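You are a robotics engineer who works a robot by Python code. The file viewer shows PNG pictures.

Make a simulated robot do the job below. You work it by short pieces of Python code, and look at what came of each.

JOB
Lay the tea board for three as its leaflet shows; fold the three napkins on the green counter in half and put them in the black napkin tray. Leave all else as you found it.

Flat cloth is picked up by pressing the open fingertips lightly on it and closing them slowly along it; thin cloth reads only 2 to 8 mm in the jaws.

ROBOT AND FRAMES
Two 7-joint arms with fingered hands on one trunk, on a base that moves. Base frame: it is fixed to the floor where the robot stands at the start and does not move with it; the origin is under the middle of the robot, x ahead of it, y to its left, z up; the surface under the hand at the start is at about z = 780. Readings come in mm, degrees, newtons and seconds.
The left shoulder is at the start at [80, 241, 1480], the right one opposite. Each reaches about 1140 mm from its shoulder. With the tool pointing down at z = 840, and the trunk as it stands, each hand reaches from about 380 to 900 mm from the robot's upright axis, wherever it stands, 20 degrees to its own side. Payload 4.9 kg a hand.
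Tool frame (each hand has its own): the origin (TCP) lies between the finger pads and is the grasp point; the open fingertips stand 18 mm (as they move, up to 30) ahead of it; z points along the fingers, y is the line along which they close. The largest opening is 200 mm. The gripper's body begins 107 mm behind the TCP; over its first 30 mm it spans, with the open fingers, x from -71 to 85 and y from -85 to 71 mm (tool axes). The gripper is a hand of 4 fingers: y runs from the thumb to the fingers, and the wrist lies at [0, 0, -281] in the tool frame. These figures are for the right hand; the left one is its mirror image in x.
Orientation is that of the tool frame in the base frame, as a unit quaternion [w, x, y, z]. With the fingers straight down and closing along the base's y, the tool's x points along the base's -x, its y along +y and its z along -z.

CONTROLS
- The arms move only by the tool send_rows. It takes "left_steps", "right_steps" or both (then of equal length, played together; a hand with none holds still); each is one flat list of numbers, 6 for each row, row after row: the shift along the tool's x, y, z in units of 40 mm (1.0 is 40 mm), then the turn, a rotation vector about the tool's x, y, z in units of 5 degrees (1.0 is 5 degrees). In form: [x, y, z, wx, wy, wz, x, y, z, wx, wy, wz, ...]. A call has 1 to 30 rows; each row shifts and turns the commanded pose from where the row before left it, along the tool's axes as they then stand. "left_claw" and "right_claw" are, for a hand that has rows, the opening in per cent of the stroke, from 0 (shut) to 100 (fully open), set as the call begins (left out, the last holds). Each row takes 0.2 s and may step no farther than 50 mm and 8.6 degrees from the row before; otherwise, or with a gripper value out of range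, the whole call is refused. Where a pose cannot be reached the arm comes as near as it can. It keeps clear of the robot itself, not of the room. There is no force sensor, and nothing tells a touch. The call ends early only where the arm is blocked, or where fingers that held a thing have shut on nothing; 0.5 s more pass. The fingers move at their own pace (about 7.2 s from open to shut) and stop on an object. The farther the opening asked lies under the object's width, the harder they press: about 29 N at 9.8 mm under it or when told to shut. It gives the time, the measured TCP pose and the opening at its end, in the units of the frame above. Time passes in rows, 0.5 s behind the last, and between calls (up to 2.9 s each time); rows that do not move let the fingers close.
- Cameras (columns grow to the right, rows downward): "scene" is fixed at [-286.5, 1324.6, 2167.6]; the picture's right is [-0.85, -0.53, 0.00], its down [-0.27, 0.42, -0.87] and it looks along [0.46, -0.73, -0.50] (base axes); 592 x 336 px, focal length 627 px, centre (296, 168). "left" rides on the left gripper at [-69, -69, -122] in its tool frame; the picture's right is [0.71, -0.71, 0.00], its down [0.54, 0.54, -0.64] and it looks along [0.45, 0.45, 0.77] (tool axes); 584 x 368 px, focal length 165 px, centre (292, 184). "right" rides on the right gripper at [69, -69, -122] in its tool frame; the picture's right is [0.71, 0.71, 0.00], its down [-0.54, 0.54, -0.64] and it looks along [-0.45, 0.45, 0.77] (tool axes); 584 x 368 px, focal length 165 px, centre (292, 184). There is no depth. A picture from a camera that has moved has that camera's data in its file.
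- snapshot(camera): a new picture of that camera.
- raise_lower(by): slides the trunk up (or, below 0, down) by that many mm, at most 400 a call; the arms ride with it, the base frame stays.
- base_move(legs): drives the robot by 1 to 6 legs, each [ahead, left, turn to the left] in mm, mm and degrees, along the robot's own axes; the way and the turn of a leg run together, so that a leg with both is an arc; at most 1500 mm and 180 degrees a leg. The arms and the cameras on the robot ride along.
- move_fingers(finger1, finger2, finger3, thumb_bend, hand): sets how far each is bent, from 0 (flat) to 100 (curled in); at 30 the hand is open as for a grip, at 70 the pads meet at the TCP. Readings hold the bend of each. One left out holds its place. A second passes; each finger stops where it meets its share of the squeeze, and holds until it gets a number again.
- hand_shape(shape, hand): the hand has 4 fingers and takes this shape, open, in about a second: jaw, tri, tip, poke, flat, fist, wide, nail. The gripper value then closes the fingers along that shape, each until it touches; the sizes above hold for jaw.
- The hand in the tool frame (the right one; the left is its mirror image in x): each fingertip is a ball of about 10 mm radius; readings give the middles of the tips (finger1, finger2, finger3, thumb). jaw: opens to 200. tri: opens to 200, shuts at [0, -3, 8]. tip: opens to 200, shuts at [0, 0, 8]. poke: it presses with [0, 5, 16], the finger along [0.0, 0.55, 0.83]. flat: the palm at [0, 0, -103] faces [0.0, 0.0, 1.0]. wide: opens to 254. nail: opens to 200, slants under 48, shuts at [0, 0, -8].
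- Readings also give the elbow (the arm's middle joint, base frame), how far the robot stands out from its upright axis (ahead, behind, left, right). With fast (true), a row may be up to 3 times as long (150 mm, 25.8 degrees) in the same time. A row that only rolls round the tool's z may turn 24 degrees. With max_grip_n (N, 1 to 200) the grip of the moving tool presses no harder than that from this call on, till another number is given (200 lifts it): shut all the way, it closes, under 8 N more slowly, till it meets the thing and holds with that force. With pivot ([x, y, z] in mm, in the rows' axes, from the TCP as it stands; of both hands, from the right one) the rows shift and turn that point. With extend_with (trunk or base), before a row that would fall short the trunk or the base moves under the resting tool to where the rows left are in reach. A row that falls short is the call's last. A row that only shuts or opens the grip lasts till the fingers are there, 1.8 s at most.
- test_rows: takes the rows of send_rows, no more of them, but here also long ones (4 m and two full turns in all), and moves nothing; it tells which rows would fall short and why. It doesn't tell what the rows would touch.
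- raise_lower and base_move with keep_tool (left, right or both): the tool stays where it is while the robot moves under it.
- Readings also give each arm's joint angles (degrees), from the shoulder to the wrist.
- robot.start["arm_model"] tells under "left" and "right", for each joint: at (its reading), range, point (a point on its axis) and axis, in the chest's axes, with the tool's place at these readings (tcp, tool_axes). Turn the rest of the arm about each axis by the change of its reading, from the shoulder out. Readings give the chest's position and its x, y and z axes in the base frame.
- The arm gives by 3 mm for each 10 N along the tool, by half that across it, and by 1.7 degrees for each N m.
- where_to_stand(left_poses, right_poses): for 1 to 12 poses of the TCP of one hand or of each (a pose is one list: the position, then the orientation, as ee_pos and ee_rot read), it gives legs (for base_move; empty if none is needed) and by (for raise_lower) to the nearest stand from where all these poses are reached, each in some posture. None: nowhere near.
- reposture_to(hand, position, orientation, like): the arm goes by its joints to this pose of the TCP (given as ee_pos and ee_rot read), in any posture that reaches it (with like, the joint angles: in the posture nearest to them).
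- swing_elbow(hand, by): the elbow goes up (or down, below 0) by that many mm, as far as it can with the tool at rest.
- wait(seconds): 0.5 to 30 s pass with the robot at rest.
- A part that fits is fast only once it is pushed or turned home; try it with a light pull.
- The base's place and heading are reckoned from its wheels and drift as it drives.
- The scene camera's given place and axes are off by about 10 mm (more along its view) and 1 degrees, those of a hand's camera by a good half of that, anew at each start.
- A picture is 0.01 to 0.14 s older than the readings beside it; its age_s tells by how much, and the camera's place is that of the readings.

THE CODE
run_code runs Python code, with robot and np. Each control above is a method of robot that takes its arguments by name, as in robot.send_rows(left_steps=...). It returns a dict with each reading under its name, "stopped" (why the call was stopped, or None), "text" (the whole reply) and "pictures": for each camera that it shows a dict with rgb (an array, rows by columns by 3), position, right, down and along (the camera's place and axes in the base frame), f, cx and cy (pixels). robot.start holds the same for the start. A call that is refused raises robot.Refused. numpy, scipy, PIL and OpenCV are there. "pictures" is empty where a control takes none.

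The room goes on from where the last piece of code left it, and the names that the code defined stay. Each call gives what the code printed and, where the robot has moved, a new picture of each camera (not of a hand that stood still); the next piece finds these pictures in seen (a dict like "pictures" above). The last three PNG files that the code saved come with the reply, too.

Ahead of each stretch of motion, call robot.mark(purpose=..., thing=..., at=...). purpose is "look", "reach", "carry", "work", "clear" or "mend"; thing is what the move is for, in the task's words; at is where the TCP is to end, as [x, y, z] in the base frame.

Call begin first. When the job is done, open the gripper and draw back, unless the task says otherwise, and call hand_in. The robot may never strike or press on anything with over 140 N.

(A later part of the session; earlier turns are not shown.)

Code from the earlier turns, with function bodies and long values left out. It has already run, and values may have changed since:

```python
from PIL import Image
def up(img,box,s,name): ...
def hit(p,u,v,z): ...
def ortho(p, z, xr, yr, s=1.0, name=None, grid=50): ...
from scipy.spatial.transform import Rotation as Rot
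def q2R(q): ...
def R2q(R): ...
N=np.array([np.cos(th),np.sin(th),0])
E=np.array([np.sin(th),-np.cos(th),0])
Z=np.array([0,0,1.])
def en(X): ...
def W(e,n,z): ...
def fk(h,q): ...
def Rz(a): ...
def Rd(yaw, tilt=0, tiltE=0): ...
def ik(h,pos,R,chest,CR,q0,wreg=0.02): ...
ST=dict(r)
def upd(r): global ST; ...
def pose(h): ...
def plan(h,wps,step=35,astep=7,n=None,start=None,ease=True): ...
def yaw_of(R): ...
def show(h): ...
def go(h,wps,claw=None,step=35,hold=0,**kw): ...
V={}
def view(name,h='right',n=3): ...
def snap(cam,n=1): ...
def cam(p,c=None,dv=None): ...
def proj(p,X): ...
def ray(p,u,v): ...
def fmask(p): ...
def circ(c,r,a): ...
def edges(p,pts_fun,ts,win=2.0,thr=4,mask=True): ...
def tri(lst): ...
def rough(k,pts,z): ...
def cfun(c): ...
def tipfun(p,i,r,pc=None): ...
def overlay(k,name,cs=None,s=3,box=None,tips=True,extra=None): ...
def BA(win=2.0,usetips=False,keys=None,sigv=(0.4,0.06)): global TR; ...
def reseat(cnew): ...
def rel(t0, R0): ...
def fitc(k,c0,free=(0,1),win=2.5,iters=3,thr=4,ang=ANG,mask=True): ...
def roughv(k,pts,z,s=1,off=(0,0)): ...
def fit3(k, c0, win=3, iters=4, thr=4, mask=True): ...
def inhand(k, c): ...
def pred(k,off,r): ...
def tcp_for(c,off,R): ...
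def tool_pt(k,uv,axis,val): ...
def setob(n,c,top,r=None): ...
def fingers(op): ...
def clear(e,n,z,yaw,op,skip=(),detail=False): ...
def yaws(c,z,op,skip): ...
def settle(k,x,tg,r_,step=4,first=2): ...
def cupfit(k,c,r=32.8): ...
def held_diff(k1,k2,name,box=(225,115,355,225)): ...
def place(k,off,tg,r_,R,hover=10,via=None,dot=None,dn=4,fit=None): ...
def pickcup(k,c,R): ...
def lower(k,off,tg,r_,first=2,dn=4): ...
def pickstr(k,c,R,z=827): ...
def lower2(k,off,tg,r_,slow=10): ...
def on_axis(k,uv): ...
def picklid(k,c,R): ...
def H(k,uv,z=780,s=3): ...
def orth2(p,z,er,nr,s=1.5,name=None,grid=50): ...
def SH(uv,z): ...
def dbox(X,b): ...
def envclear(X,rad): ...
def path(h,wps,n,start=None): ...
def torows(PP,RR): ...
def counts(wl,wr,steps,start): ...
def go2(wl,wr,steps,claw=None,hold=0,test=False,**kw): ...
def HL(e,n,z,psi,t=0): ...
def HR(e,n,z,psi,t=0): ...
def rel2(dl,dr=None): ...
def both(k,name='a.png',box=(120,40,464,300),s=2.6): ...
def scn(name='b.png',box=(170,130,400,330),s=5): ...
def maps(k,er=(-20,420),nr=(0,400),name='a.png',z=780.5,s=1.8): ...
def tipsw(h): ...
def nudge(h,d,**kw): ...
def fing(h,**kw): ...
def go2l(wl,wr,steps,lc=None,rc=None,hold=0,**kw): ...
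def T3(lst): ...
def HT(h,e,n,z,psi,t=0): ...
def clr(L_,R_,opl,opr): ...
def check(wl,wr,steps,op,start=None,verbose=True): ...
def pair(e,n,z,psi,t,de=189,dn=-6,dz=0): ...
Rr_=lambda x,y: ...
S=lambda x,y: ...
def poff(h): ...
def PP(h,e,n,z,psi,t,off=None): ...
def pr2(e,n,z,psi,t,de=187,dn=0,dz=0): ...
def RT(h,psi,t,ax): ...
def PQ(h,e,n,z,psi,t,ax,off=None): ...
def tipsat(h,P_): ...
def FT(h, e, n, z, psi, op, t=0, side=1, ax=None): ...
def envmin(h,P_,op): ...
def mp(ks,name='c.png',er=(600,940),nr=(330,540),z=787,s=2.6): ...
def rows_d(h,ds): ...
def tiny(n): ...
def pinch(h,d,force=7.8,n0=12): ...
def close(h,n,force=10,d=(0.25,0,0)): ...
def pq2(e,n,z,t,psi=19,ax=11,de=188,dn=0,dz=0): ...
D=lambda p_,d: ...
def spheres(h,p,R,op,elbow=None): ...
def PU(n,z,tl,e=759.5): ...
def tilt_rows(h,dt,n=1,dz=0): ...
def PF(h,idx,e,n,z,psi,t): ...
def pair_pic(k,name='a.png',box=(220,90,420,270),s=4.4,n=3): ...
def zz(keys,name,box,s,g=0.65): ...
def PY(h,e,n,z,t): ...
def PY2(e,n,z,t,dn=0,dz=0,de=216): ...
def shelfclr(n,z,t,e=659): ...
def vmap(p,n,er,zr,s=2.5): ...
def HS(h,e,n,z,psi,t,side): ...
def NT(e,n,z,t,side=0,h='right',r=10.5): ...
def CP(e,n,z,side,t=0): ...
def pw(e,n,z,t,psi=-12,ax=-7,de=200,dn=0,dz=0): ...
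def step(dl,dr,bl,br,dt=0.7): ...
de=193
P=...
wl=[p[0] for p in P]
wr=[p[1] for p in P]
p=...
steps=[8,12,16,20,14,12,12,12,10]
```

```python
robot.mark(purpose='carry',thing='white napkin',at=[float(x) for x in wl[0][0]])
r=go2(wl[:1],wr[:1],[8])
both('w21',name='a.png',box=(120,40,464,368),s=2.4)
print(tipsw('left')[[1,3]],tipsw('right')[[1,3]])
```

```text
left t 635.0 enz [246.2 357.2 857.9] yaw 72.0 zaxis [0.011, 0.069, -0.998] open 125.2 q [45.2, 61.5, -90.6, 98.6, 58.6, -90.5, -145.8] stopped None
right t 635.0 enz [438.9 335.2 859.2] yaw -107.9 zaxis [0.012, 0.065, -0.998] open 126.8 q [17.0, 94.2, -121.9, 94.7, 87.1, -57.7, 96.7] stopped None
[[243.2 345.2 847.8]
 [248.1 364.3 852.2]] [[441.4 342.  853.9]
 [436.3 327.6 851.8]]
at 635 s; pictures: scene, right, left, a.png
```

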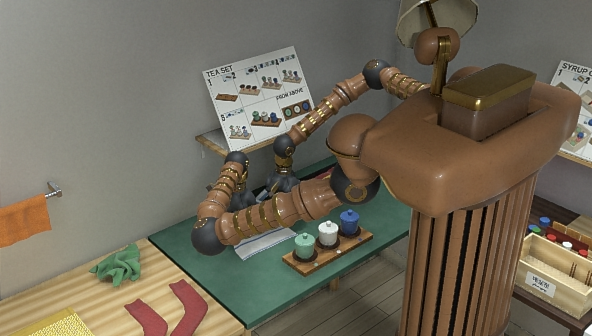

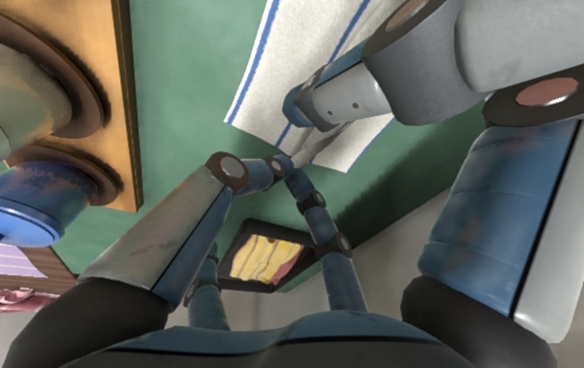

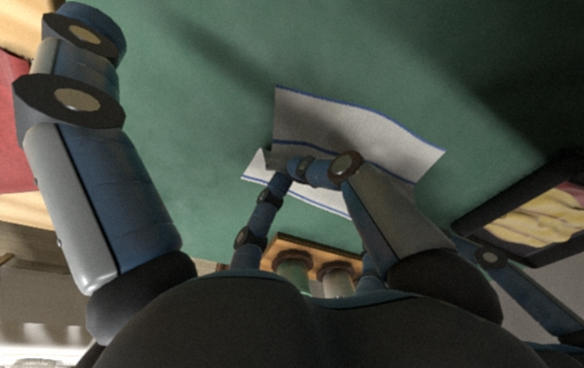

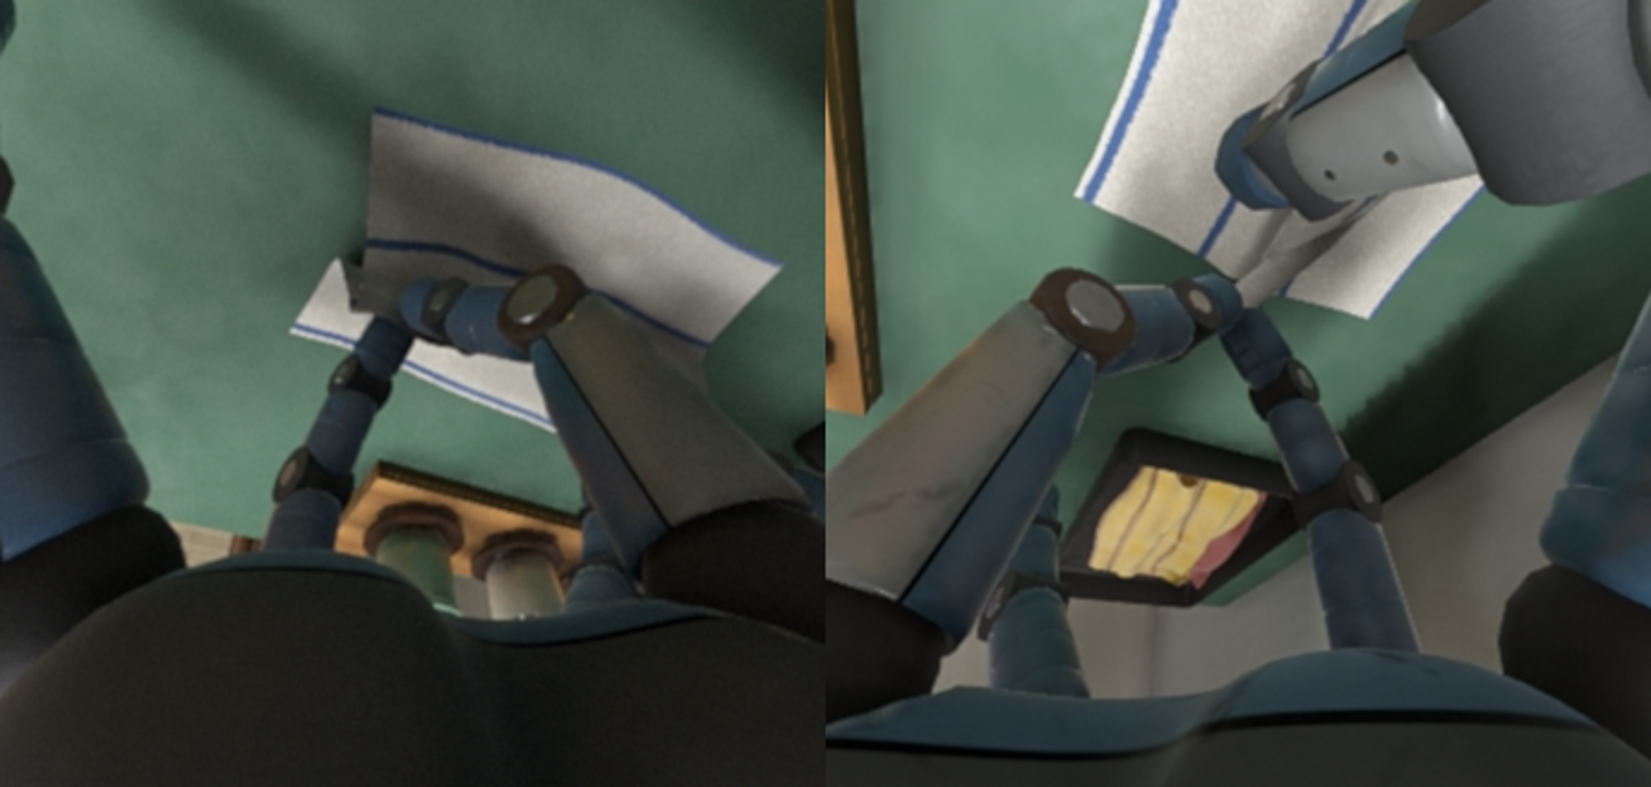

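```python
robot.mark(purpose='carry',thing='white napkin',at=[float(x) for x in wl[2][0]])
r=go2(wl[1:3],wr[1:3],[10,14])
both('w22',name='a.png',box=(120,40,464,368),s=2.4)
p=snap('scene',3); V['s22']=p
Image.fromarray(p['rgb'][140:290,180:400]).resize((1540,1050),Image.BICUBIC).save('c.png')
print(tipsw('left')[[1,3]],tipsw('right')[[1,3]])
```

```text
left t 638.9 enz [329.5 303.  939.7] yaw 77.2 zaxis [0.036, 0.27, -0.962] open 125.2 q [43.9, 60.6, -89.5, 118.6, 49.3, -96.4, -124.5] stopped None
right t 638.9 enz [523.7 300.2 939.8] yaw -102.8 zaxis [0.036, 0.273, -0.961] open 126.8 q [27.8, 106.6, -122.7, 118.0, 71.0, -56.1, 109.8] stopped None
[[327.9 293.  927.3]
 [330.9 311.2 935.6]] [[525.7 308.2 936.1]
 [521.9 294.2 930.8]]
at 640 s; pictures: scene, right, left, a.png, c.png
```

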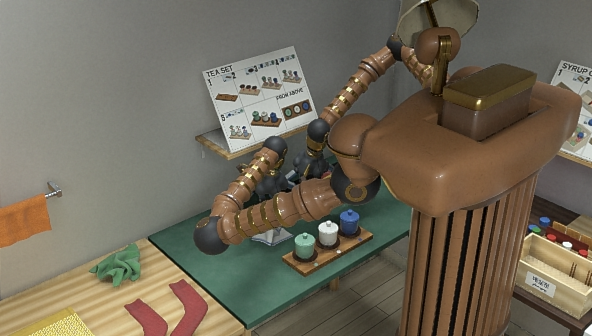

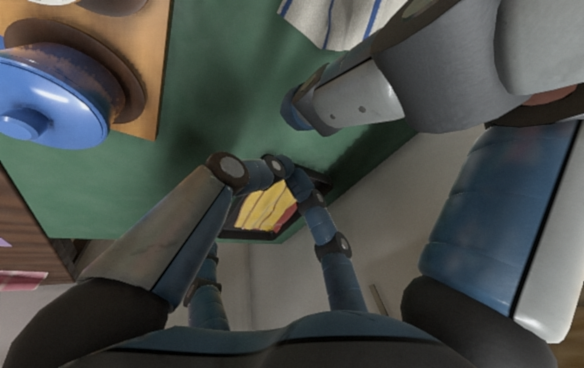

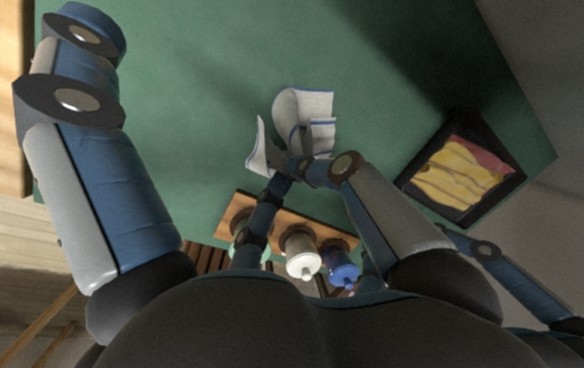

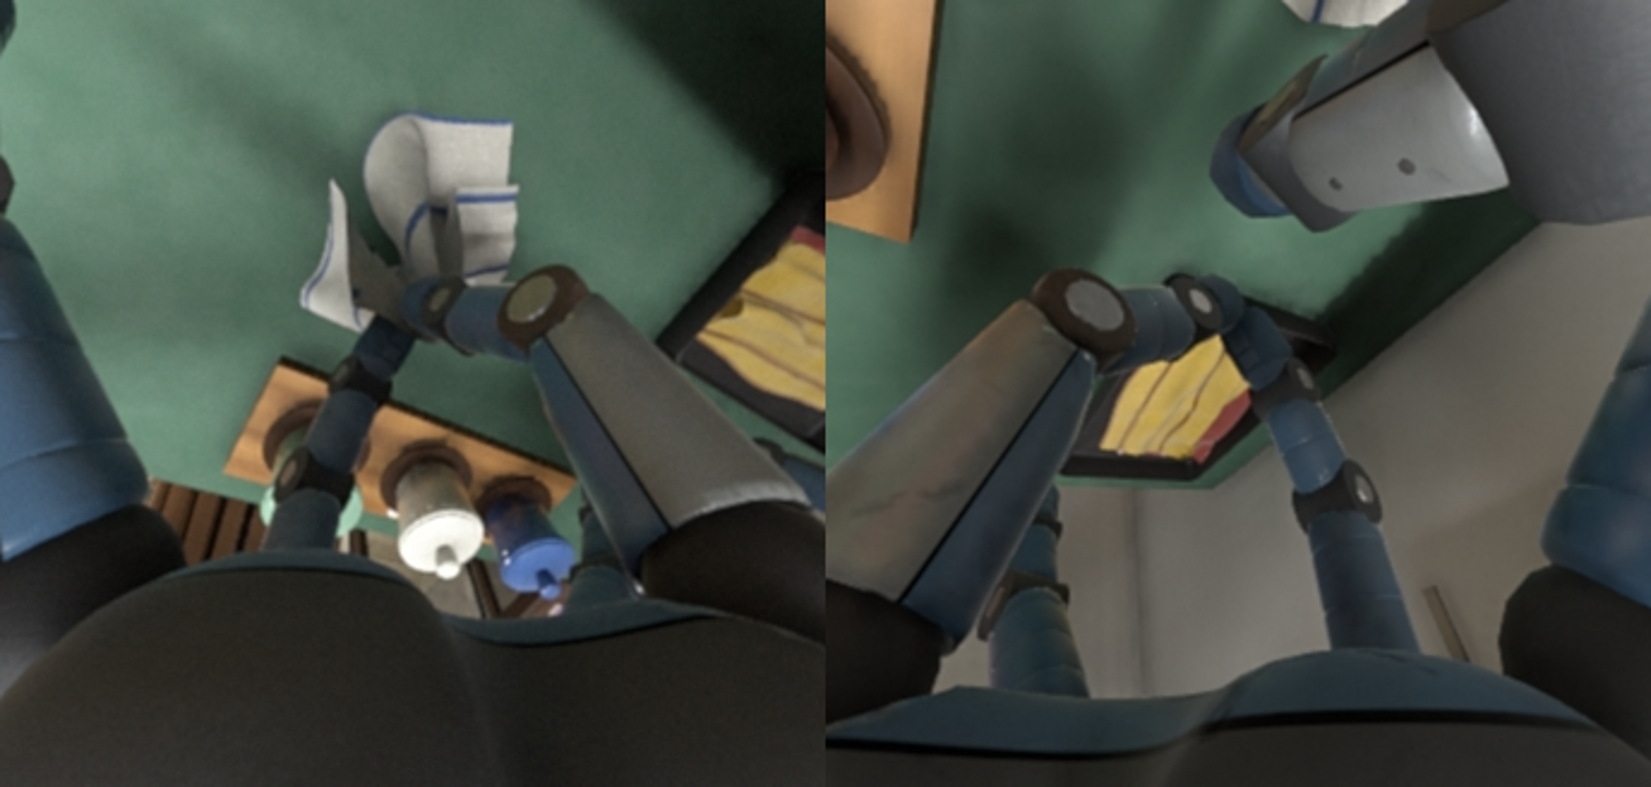

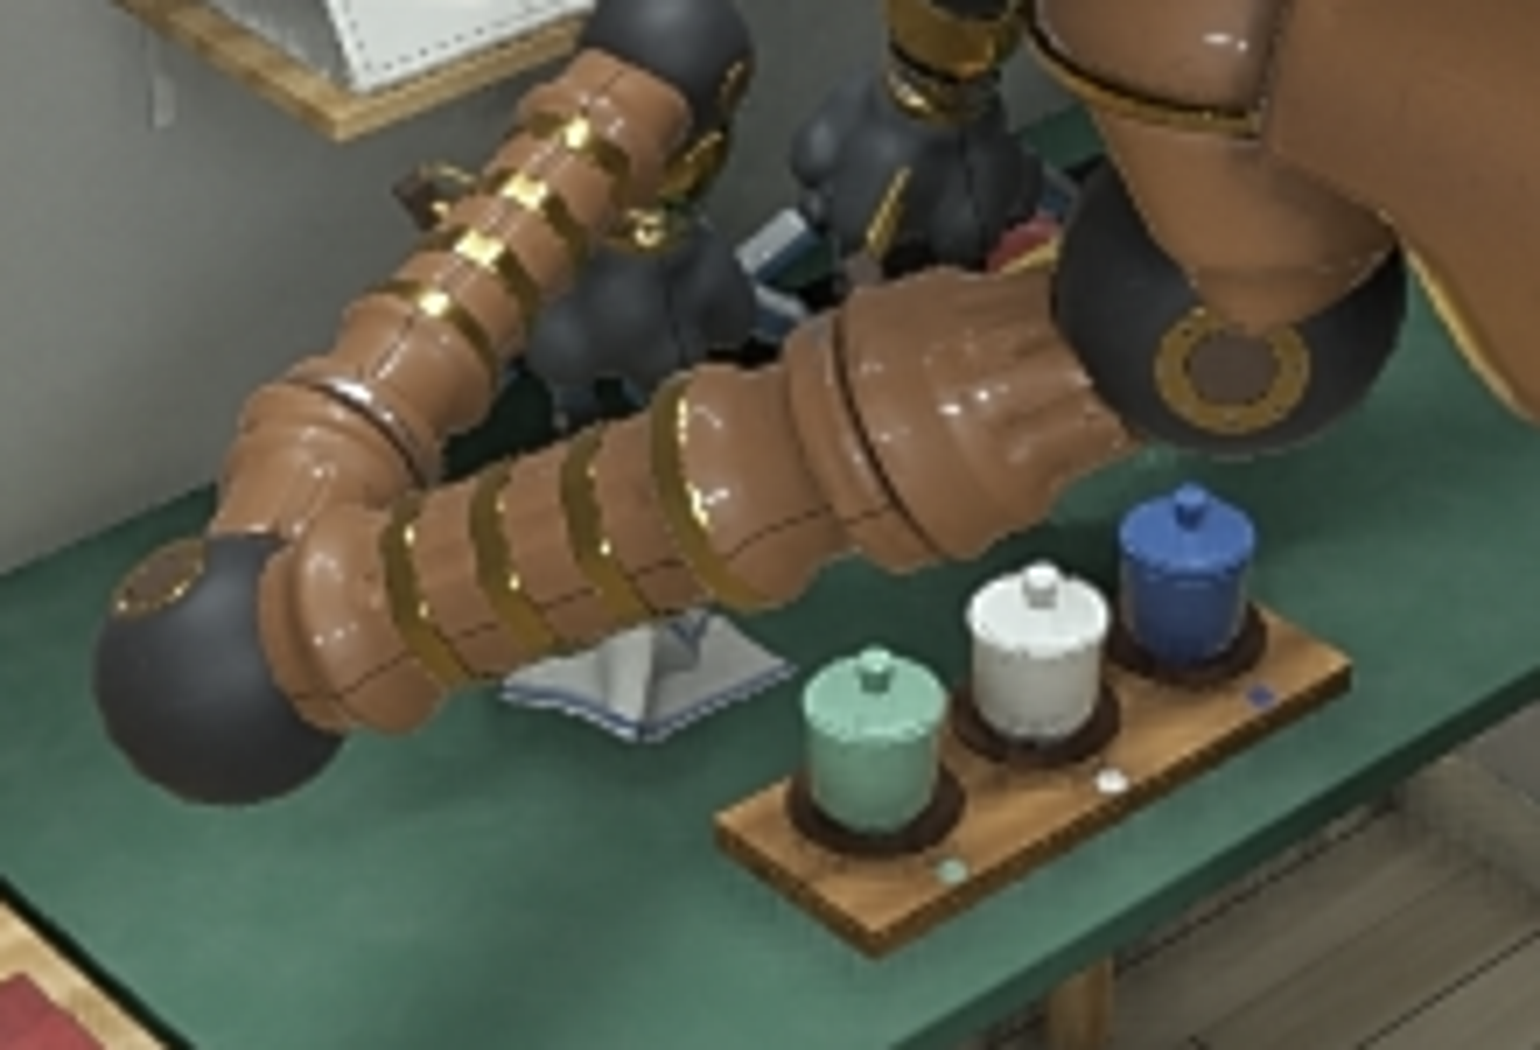

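```python
zz(['w22L'],'a.png',(220,70,380,210),7,0.8)
zz(['w22R'],'b.png',(250,0,430,90),8,0.8)
mp(['w22L','w22R'],'c.png',er=(220,480),nr=(190,450),z=782,s=3.2)
```

```text
at 640 s; pictures: a.png, b.png, c.png
```

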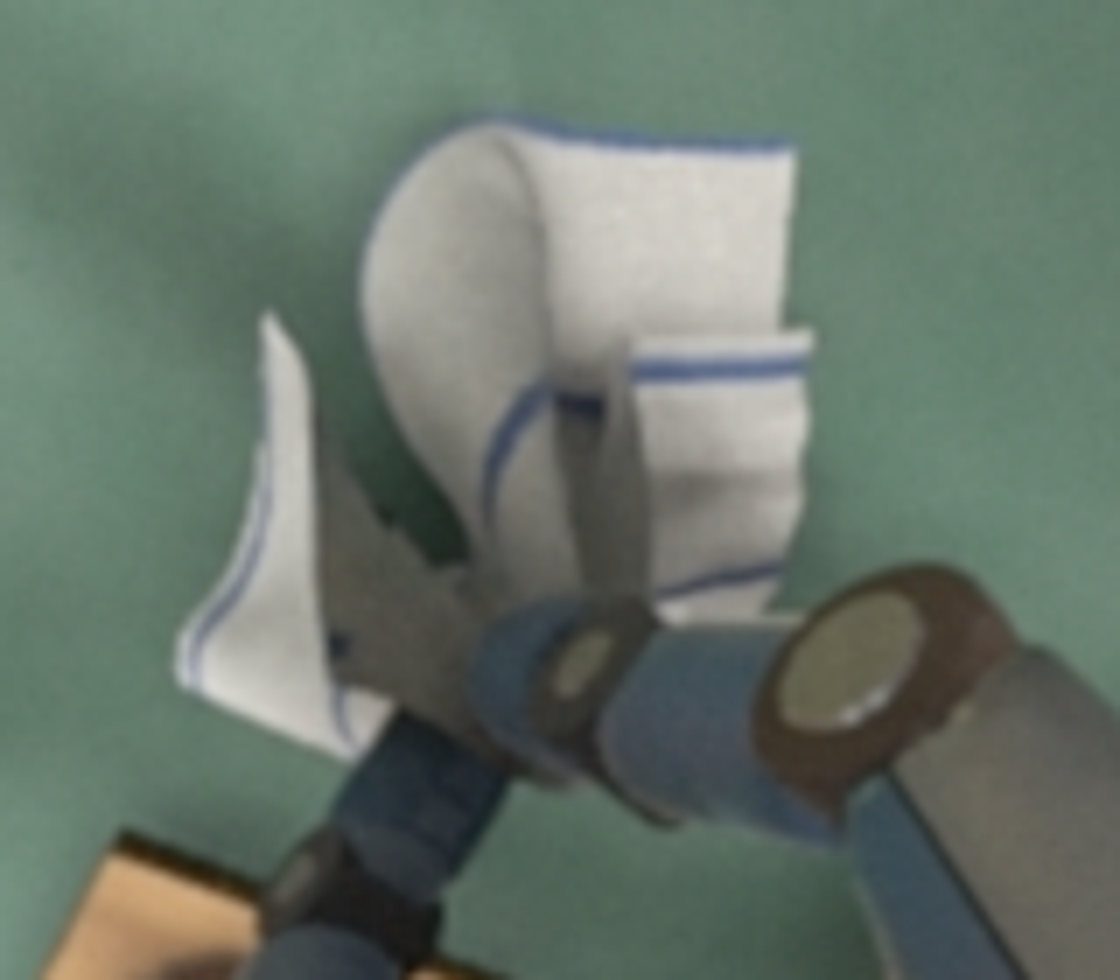

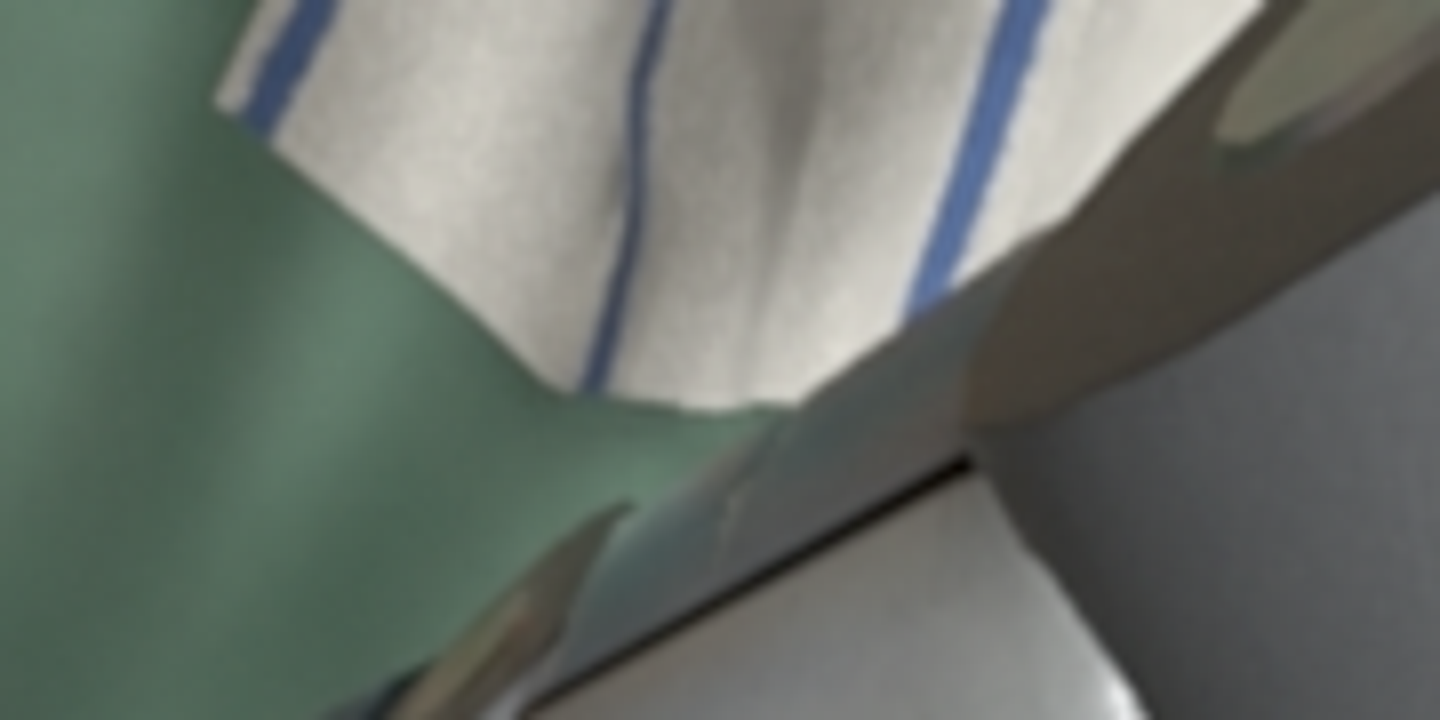

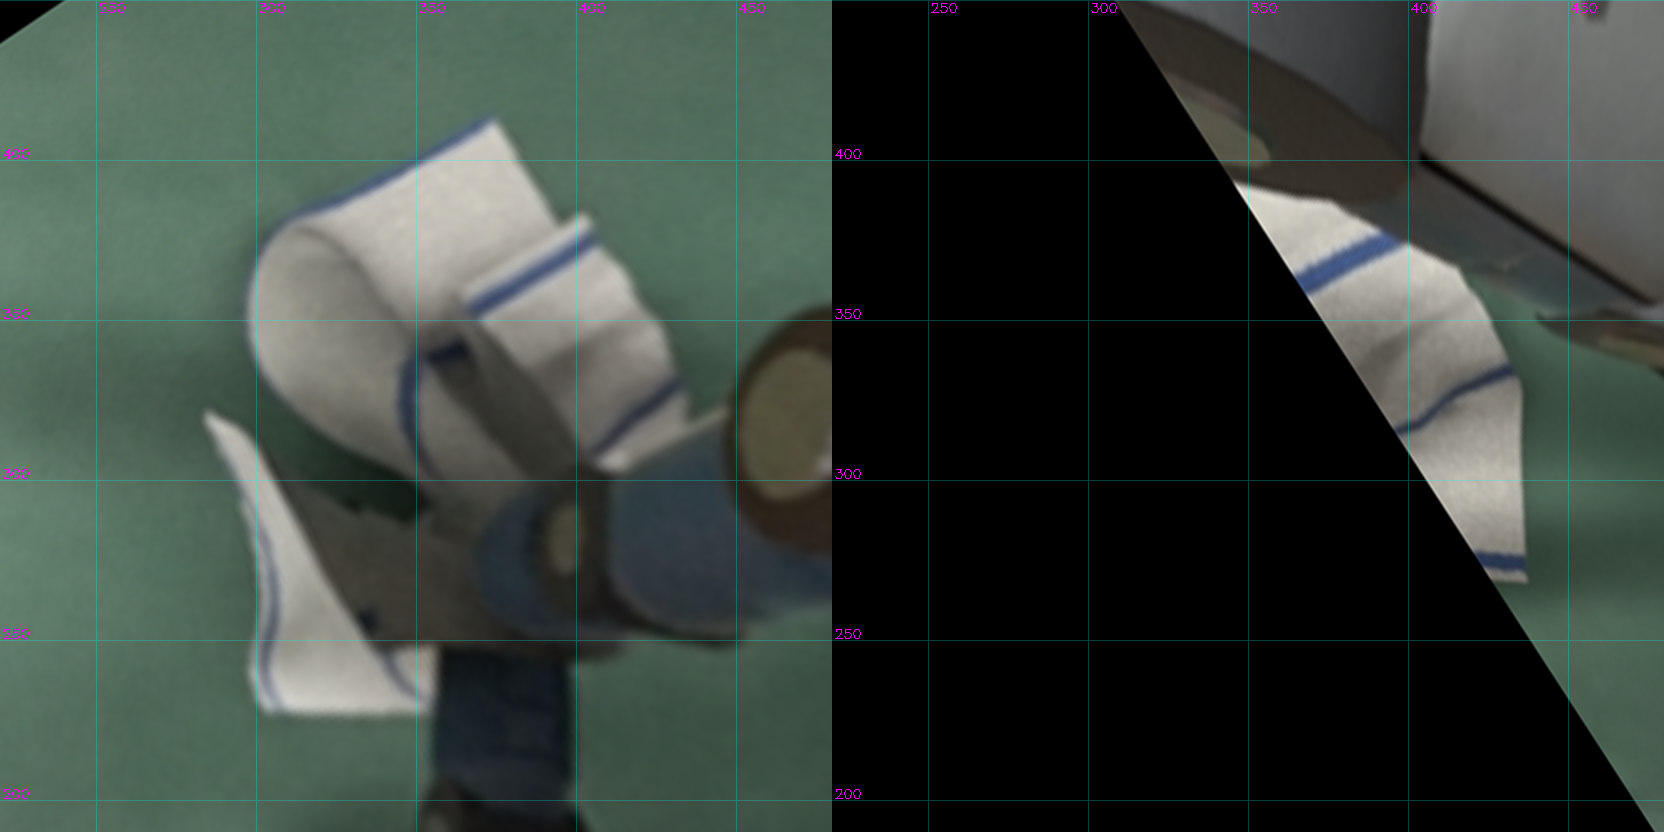

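```python
o=np.array([0,0,8.])
wl=[PQ('left',270,315,915,12,-12,-7,o) if False else PQ('left',270,315,915,-12,12,-7,o),PQ('left',225,328,885,-10,8,-5,o),PQ('left',192,335,852,-8,4,-3,o)]
wr=[PQ('right',475,325,925,-10,13,-7,o),PQ('right',430,345,900,-7,10,-5,o),PQ('right',395,360,872,-4,7,-3,o)]
T=check(wl,wr,[12,12,10],(0,70))
print(go2(wl,wr,[12,12,10],test=True))
```

```text
rows [6, 5, 5] {} hands [6, 7, 9, 10, 12, 13, 15, 14, 14, 13, 13, 12, 12, 11, 10, 10, 9] {'left': [52.0, 60.0, -91.0, 102.0, 57.0, -92.0, -139.0], 'right': [12.0, 95.0, -121.0, 91.0, 87.0, -58.0, 84.0]}
every row is in reach
left fingertips at the last pose, as now bent (base frame): [[933.0, 31.0, 872.0], [864.0, -91.0, 851.0], [817.0, -223.0, 869.0], [882.0, -98.0, 855.0]]
right fingertips at the last pose, as now bent (base frame): [[890.0, -165.0, 892.0], [849.0, -299.0, 876.0], [791.0, -427.0, 890.0], [834.0, -293.0, 873.0]]
at 640 s; pictures: scene
```

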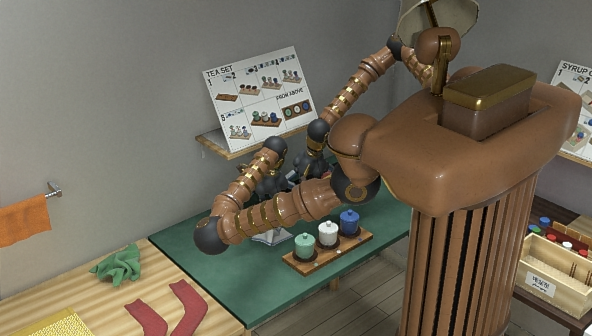

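```python
robot.mark(purpose='mend',thing='white napkin',at=[float(x) for x in wl[-1][0]])
def go2c(wl,wr,steps,lc=None,rc=None,hold=0,**kw):
    start={h:pose(h) for h in('left','right')}; n=counts(wl,wr,steps,start)
    rl=torows(*path('left',wl,n))+[0.]*6*hold; rr=torows(*path('right',wr,n))+[0.]*6*hold
    first=True
    while rl:
        a=dict(left_steps=rl[:180],right_steps=rr[:180]); rl=rl[180:]; rr=rr[180:]
        if first:
            if lc is not None: a['left_claw']=lc
            if rc is not None: a['right_claw']=rc
        first=False
        r=upd(robot.send_rows(**a,**kw))
        if r['stopped']: print(r['text']); break
    show('left'); show('right'); return r
r=go2c(wl,wr,[12,12,10],rc=30)
print(ST['right_shape'],ST['right_fingertips'],ST['left_fingertips'])
both('w23',name='a.png',box=(120,0,464,328),s=2.4)
mp(['w23L','w23R'],'c.png',er=(130,480),nr=(190,490),z=782,s=2.4)
```

```text
left t 643.4 enz [191.5 334.6 860.8] yaw 82.1 zaxis [0.007, 0.073, -0.997] open 125.2 q [53.2, 59.9, -91.3, 103.4, 57.2, -92.4, -139.3] stopped None
right t 643.4 enz [394.2 359.5 881.2] yaw -94.3 zaxis [0.004, 0.125, -0.992] open 58.1 q [12.3, 95.5, -120.9, 91.2, 87.1, -57.7, 84.9] stopped None
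tip [[145.9, 0.5, -13.5], [-0.1, 39.7, 8.1], [-145.7, 0.6, -13.4], [-0.3, -39.2, 7.9]] [[-138.9, -0.3, -9.4], [1.0, 13.0, 9.2], [139.8, 0.6, -10.1], [-0.3, -6.9, 6.2]]
at 644 s; pictures: scene, right, left, a.png, c.png
```

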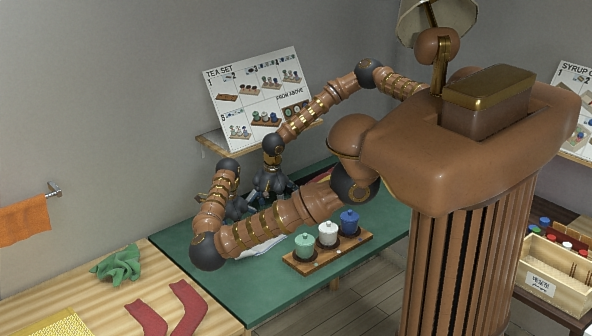

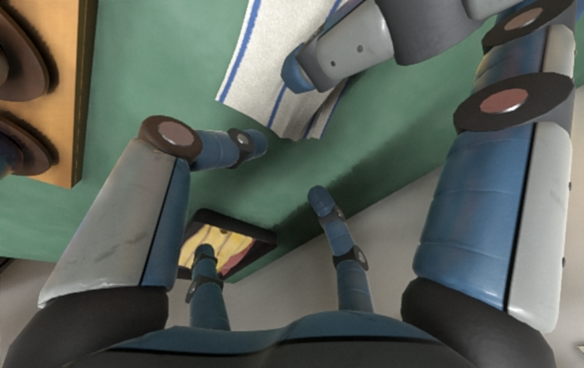

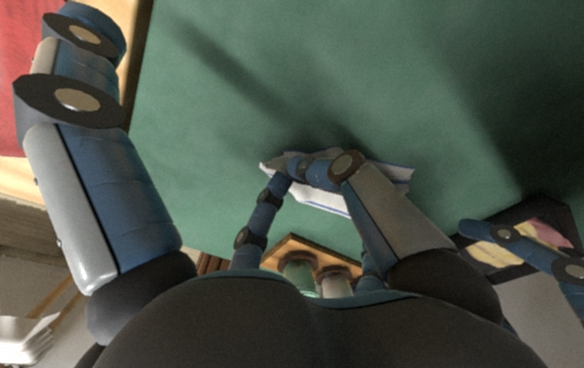

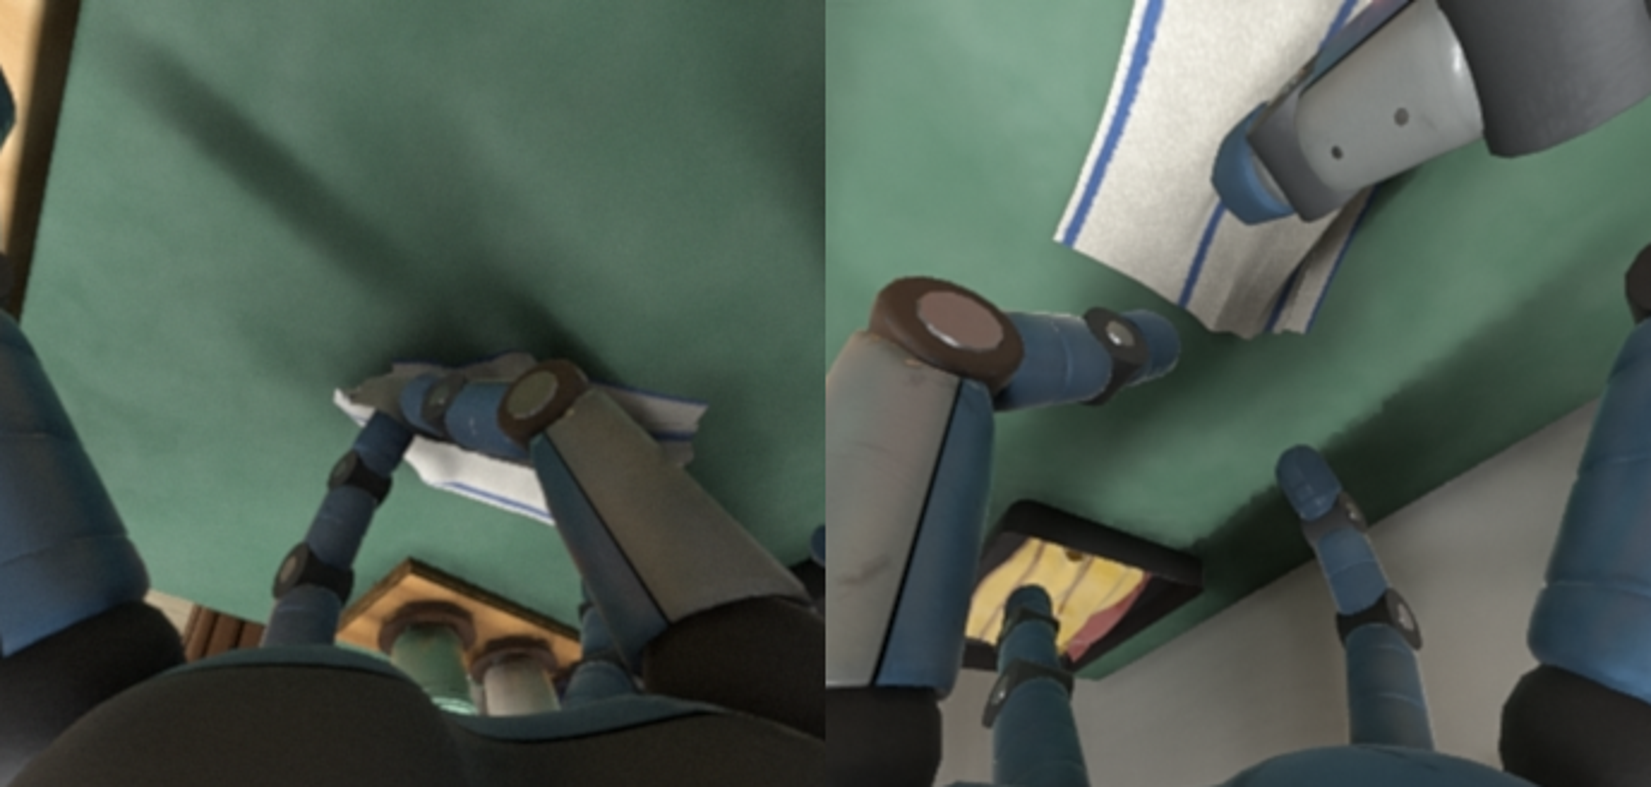

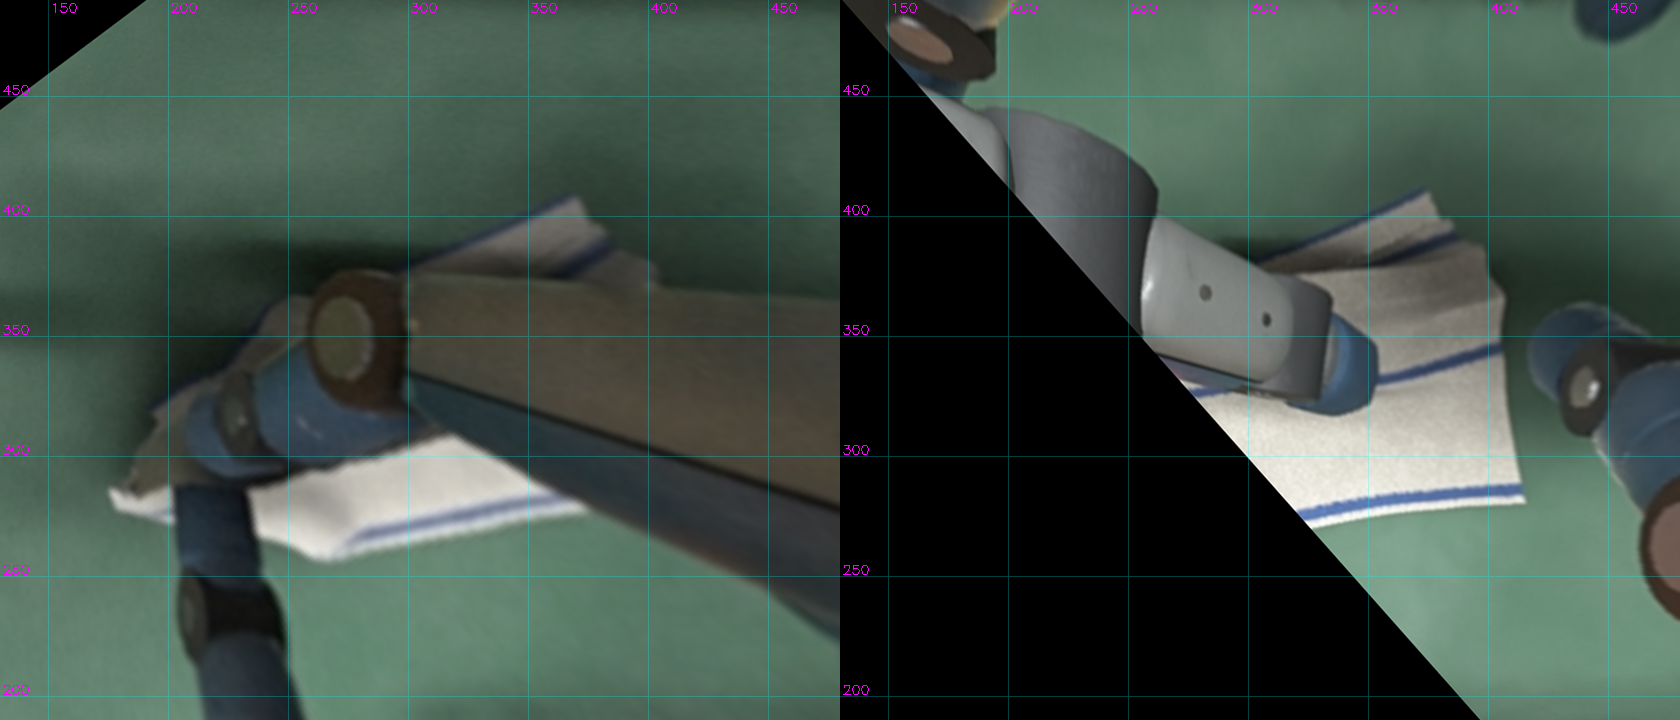

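```python
view('w23R',n=6); view('w23L','left',n=6)
zz(['w23R'],'a.png',(240,60,370,160),11,0.8)
zz(['w23L'],'b.png',(340,140,440,220),12,0.6)
mp(['w23L','w23R'],'c.png',er=(290,440),nr=(260,440),z=785,s=5.5)
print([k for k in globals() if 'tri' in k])
```

```text
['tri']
at 644 s; pictures: a.png, b.png, c.png
```

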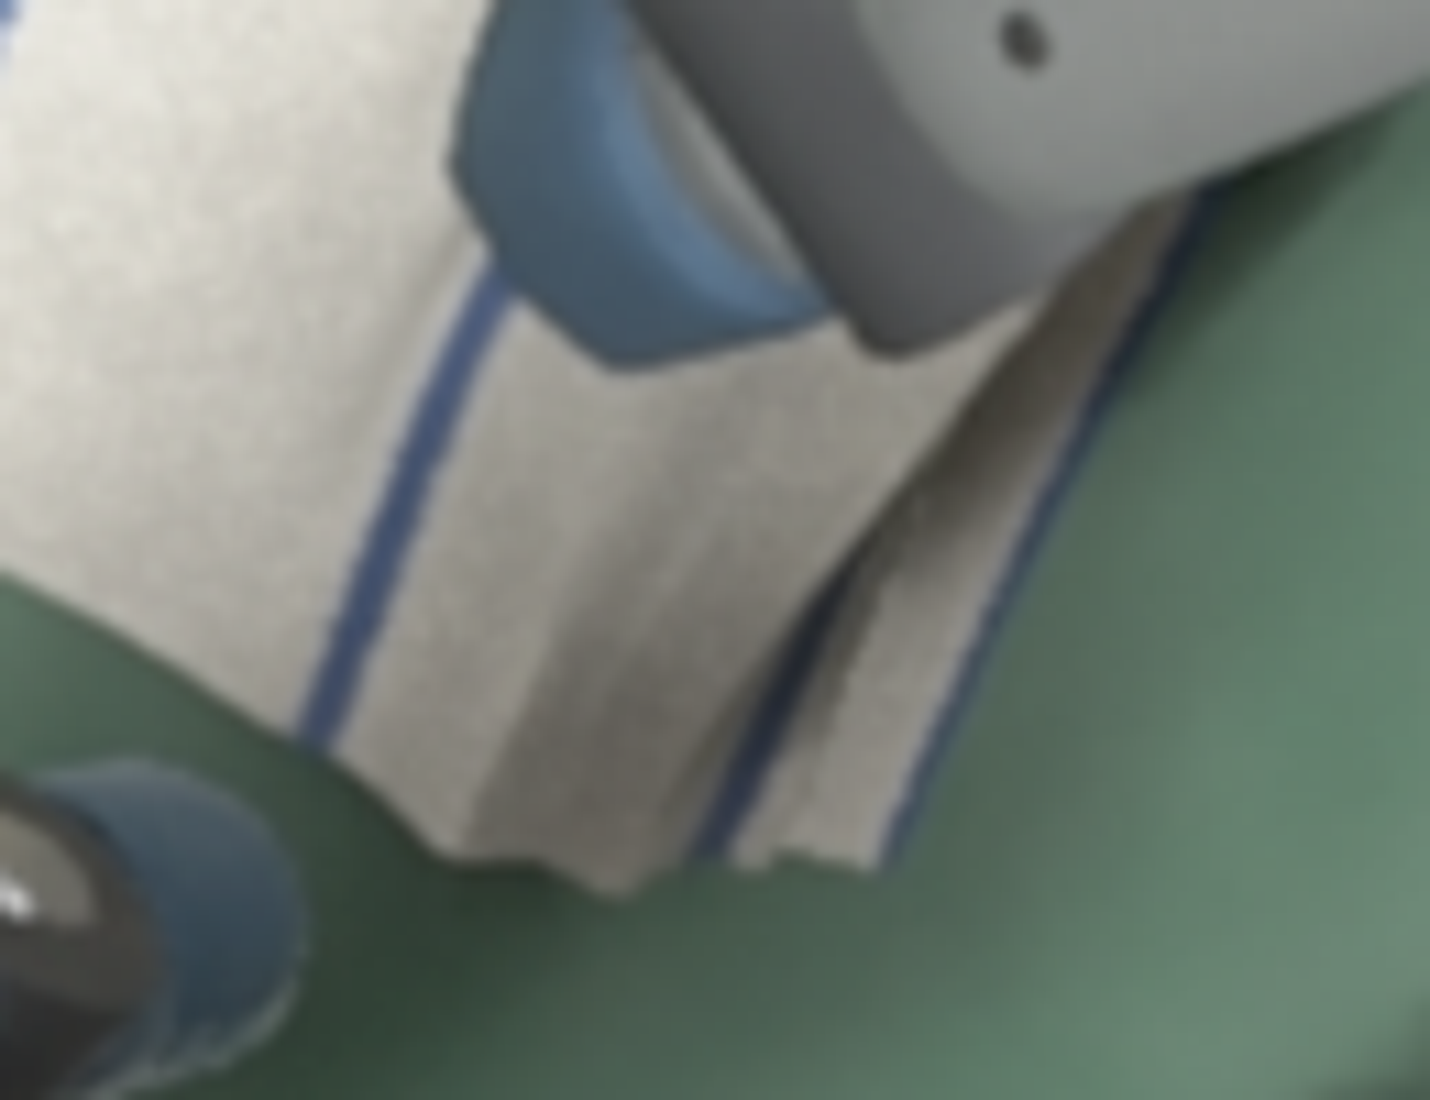

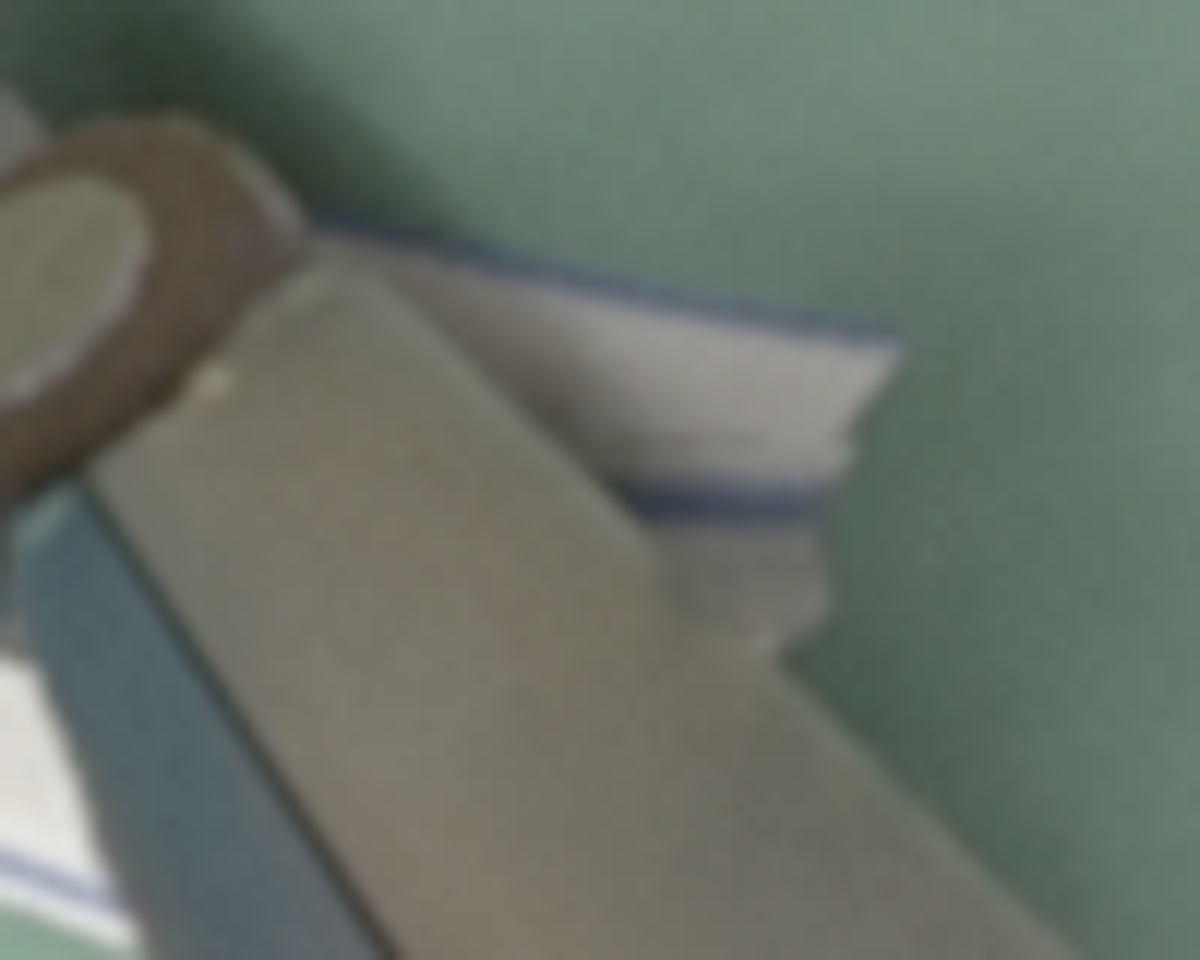

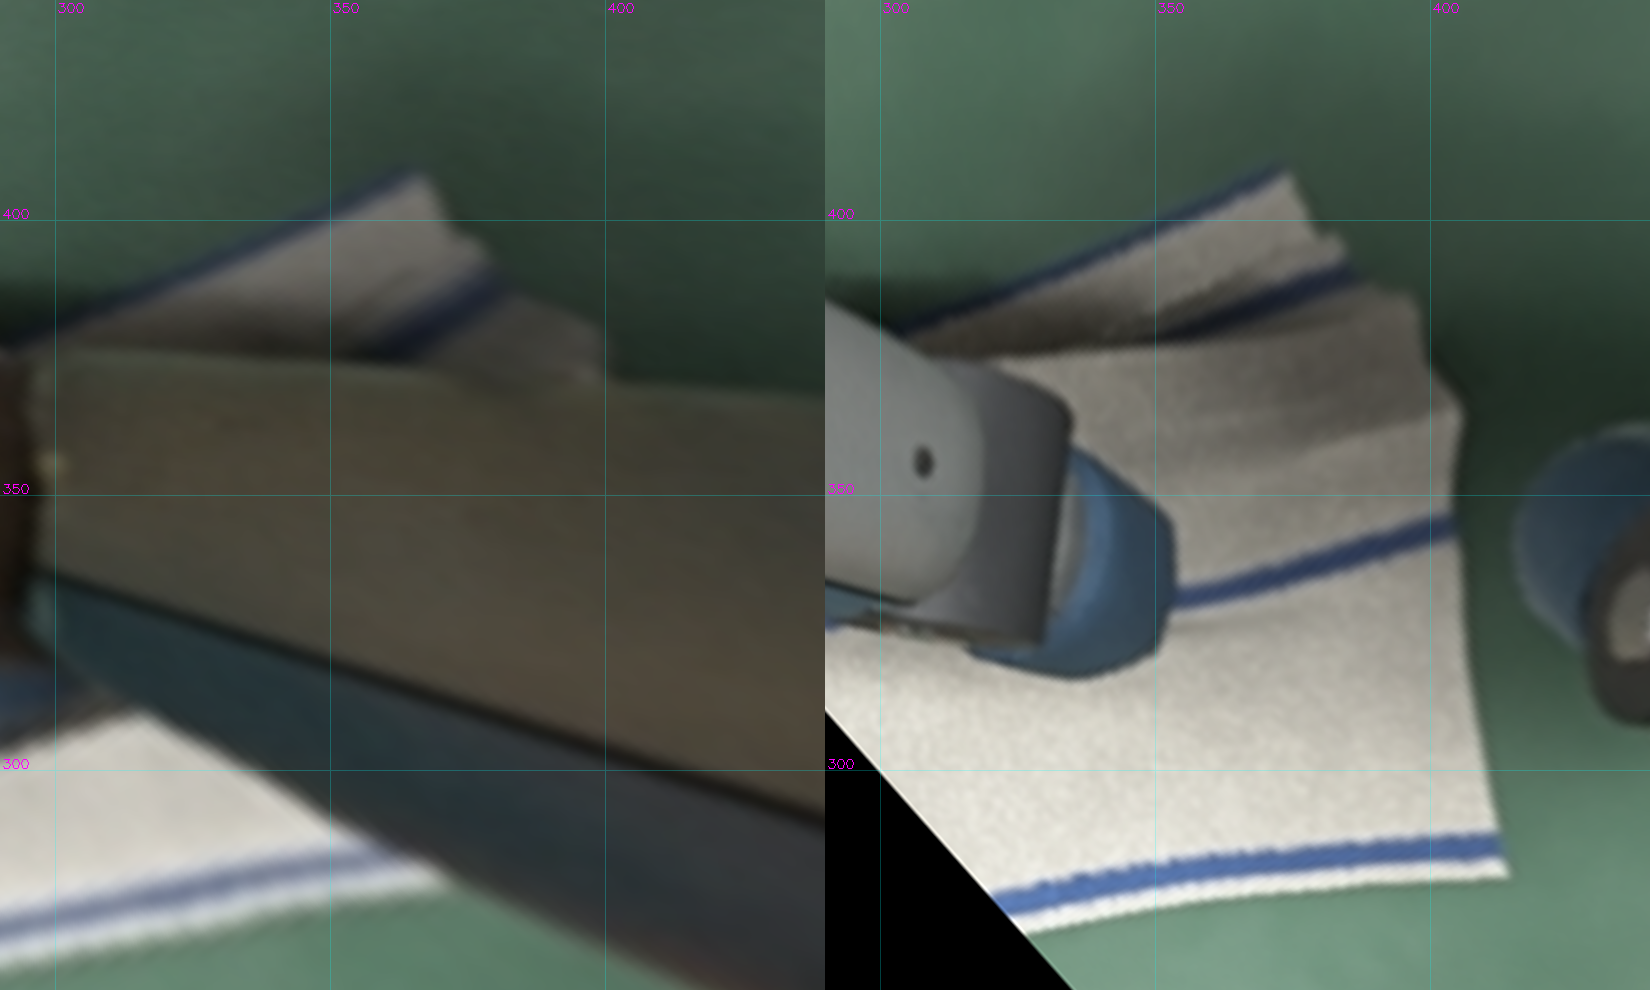

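```python
def RS(h,psi,t,side):
    R=Rd((90 if h=='left' else -90)+psi)
    u=np.cos(np.radians(psi))*E+np.sin(np.radians(psi))*N; v=np.cross(Z,u)
    return Rot.from_rotvec(v*np.radians(side)).as_matrix()@Rot.from_rotvec(u*np.radians(t)).as_matrix()@R
def PS(h,e,n,z,psi,t,side,off=(0,0,8.)):
    R=RS(h,psi,t,side); return (W(e,n,z)-R@np.array(off,float),R)
def hd(pl,pr,opl,opr):
    a=spheres('left',pl[0],pl[1],opl,np.array(ST['left_elbow'])); b=spheres('right',pr[0],pr[1],opr,np.array(ST['right_elbow']))
    D=np.linalg.norm(a[0][:,None]-b[0][None],axis=2)-a[1][:,None]-b[1][None]
    i,j=np.unravel_index(D.argmin(),D.shape); return round(D.min(),1),np.round(a[0][i]),np.round(b[0][j])
print(hd(pose('left'),pose('right'),0,58))
print(en(PS('left',192,335,852,-8,4,-15)[0]))
for pl in(-8,-16,-25):
  for sl in(0,-10,-20):
    out=[]
    for pr in(-15,-10,-5,0,5):
        R_=PS('right',360,397,791,pr,0,4,(0,35,8))
        out.append(min(hd(PS('left',192,335,852,pl,4,sl),R_,0,op)[0] for op in(50,100,150)))
    print(pl,sl,out)
```

```text
(np.float64(10.1), array([281., 316., 943.]), array([291., 359., 949.]))
[189.9 334.7 859.7]
-8 0 [np.float64(-18.5), np.float64(-19.2), np.float64(-16.9), np.float64(-11.0), np.float64(-4.1)]
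-8 -10 [np.float64(-19.1), np.float64(-16.8), np.float64(-13.4), np.float64(-8.8), np.float64(-3.3)]
-8 -20 [np.float64(-22.3), np.float64(-21.4), np.float64(-17.4), np.float64(-11.9), np.float64(-6.3)]
-16 0 [np.float64(-19.9), np.float64(-26.3), np.float64(-30.7), np.float64(-23.2), np.float64(-14.8)]
-16 -10 [np.float64(-16.5), np.float64(-22.7), np.float64(-27.0), np.float64(-23.6), np.float64(-17.4)]
-16 -20 [np.float64(-10.5), np.float64(-15.0), np.float64(-18.7), np.float64(-19.8), np.float64(-17.3)]
-25 0 [np.float64(-11.8), np.float64(-15.6), np.float64(-19.5), np.float64(-18.2), np.float64(-12.6)]
-25 -10 [np.float64(-8.0), np.float64(-13.9), np.float64(-18.6), np.float64(-19.8), np.float64(-16.4)]
-25 -20 [np.float64(-3.8), np.float64(-9.2), np.float64(-14.4), np.float64(-18.2), np.float64(-18.8)]
at 644 s; pictures: none, as the robot has not moved
```

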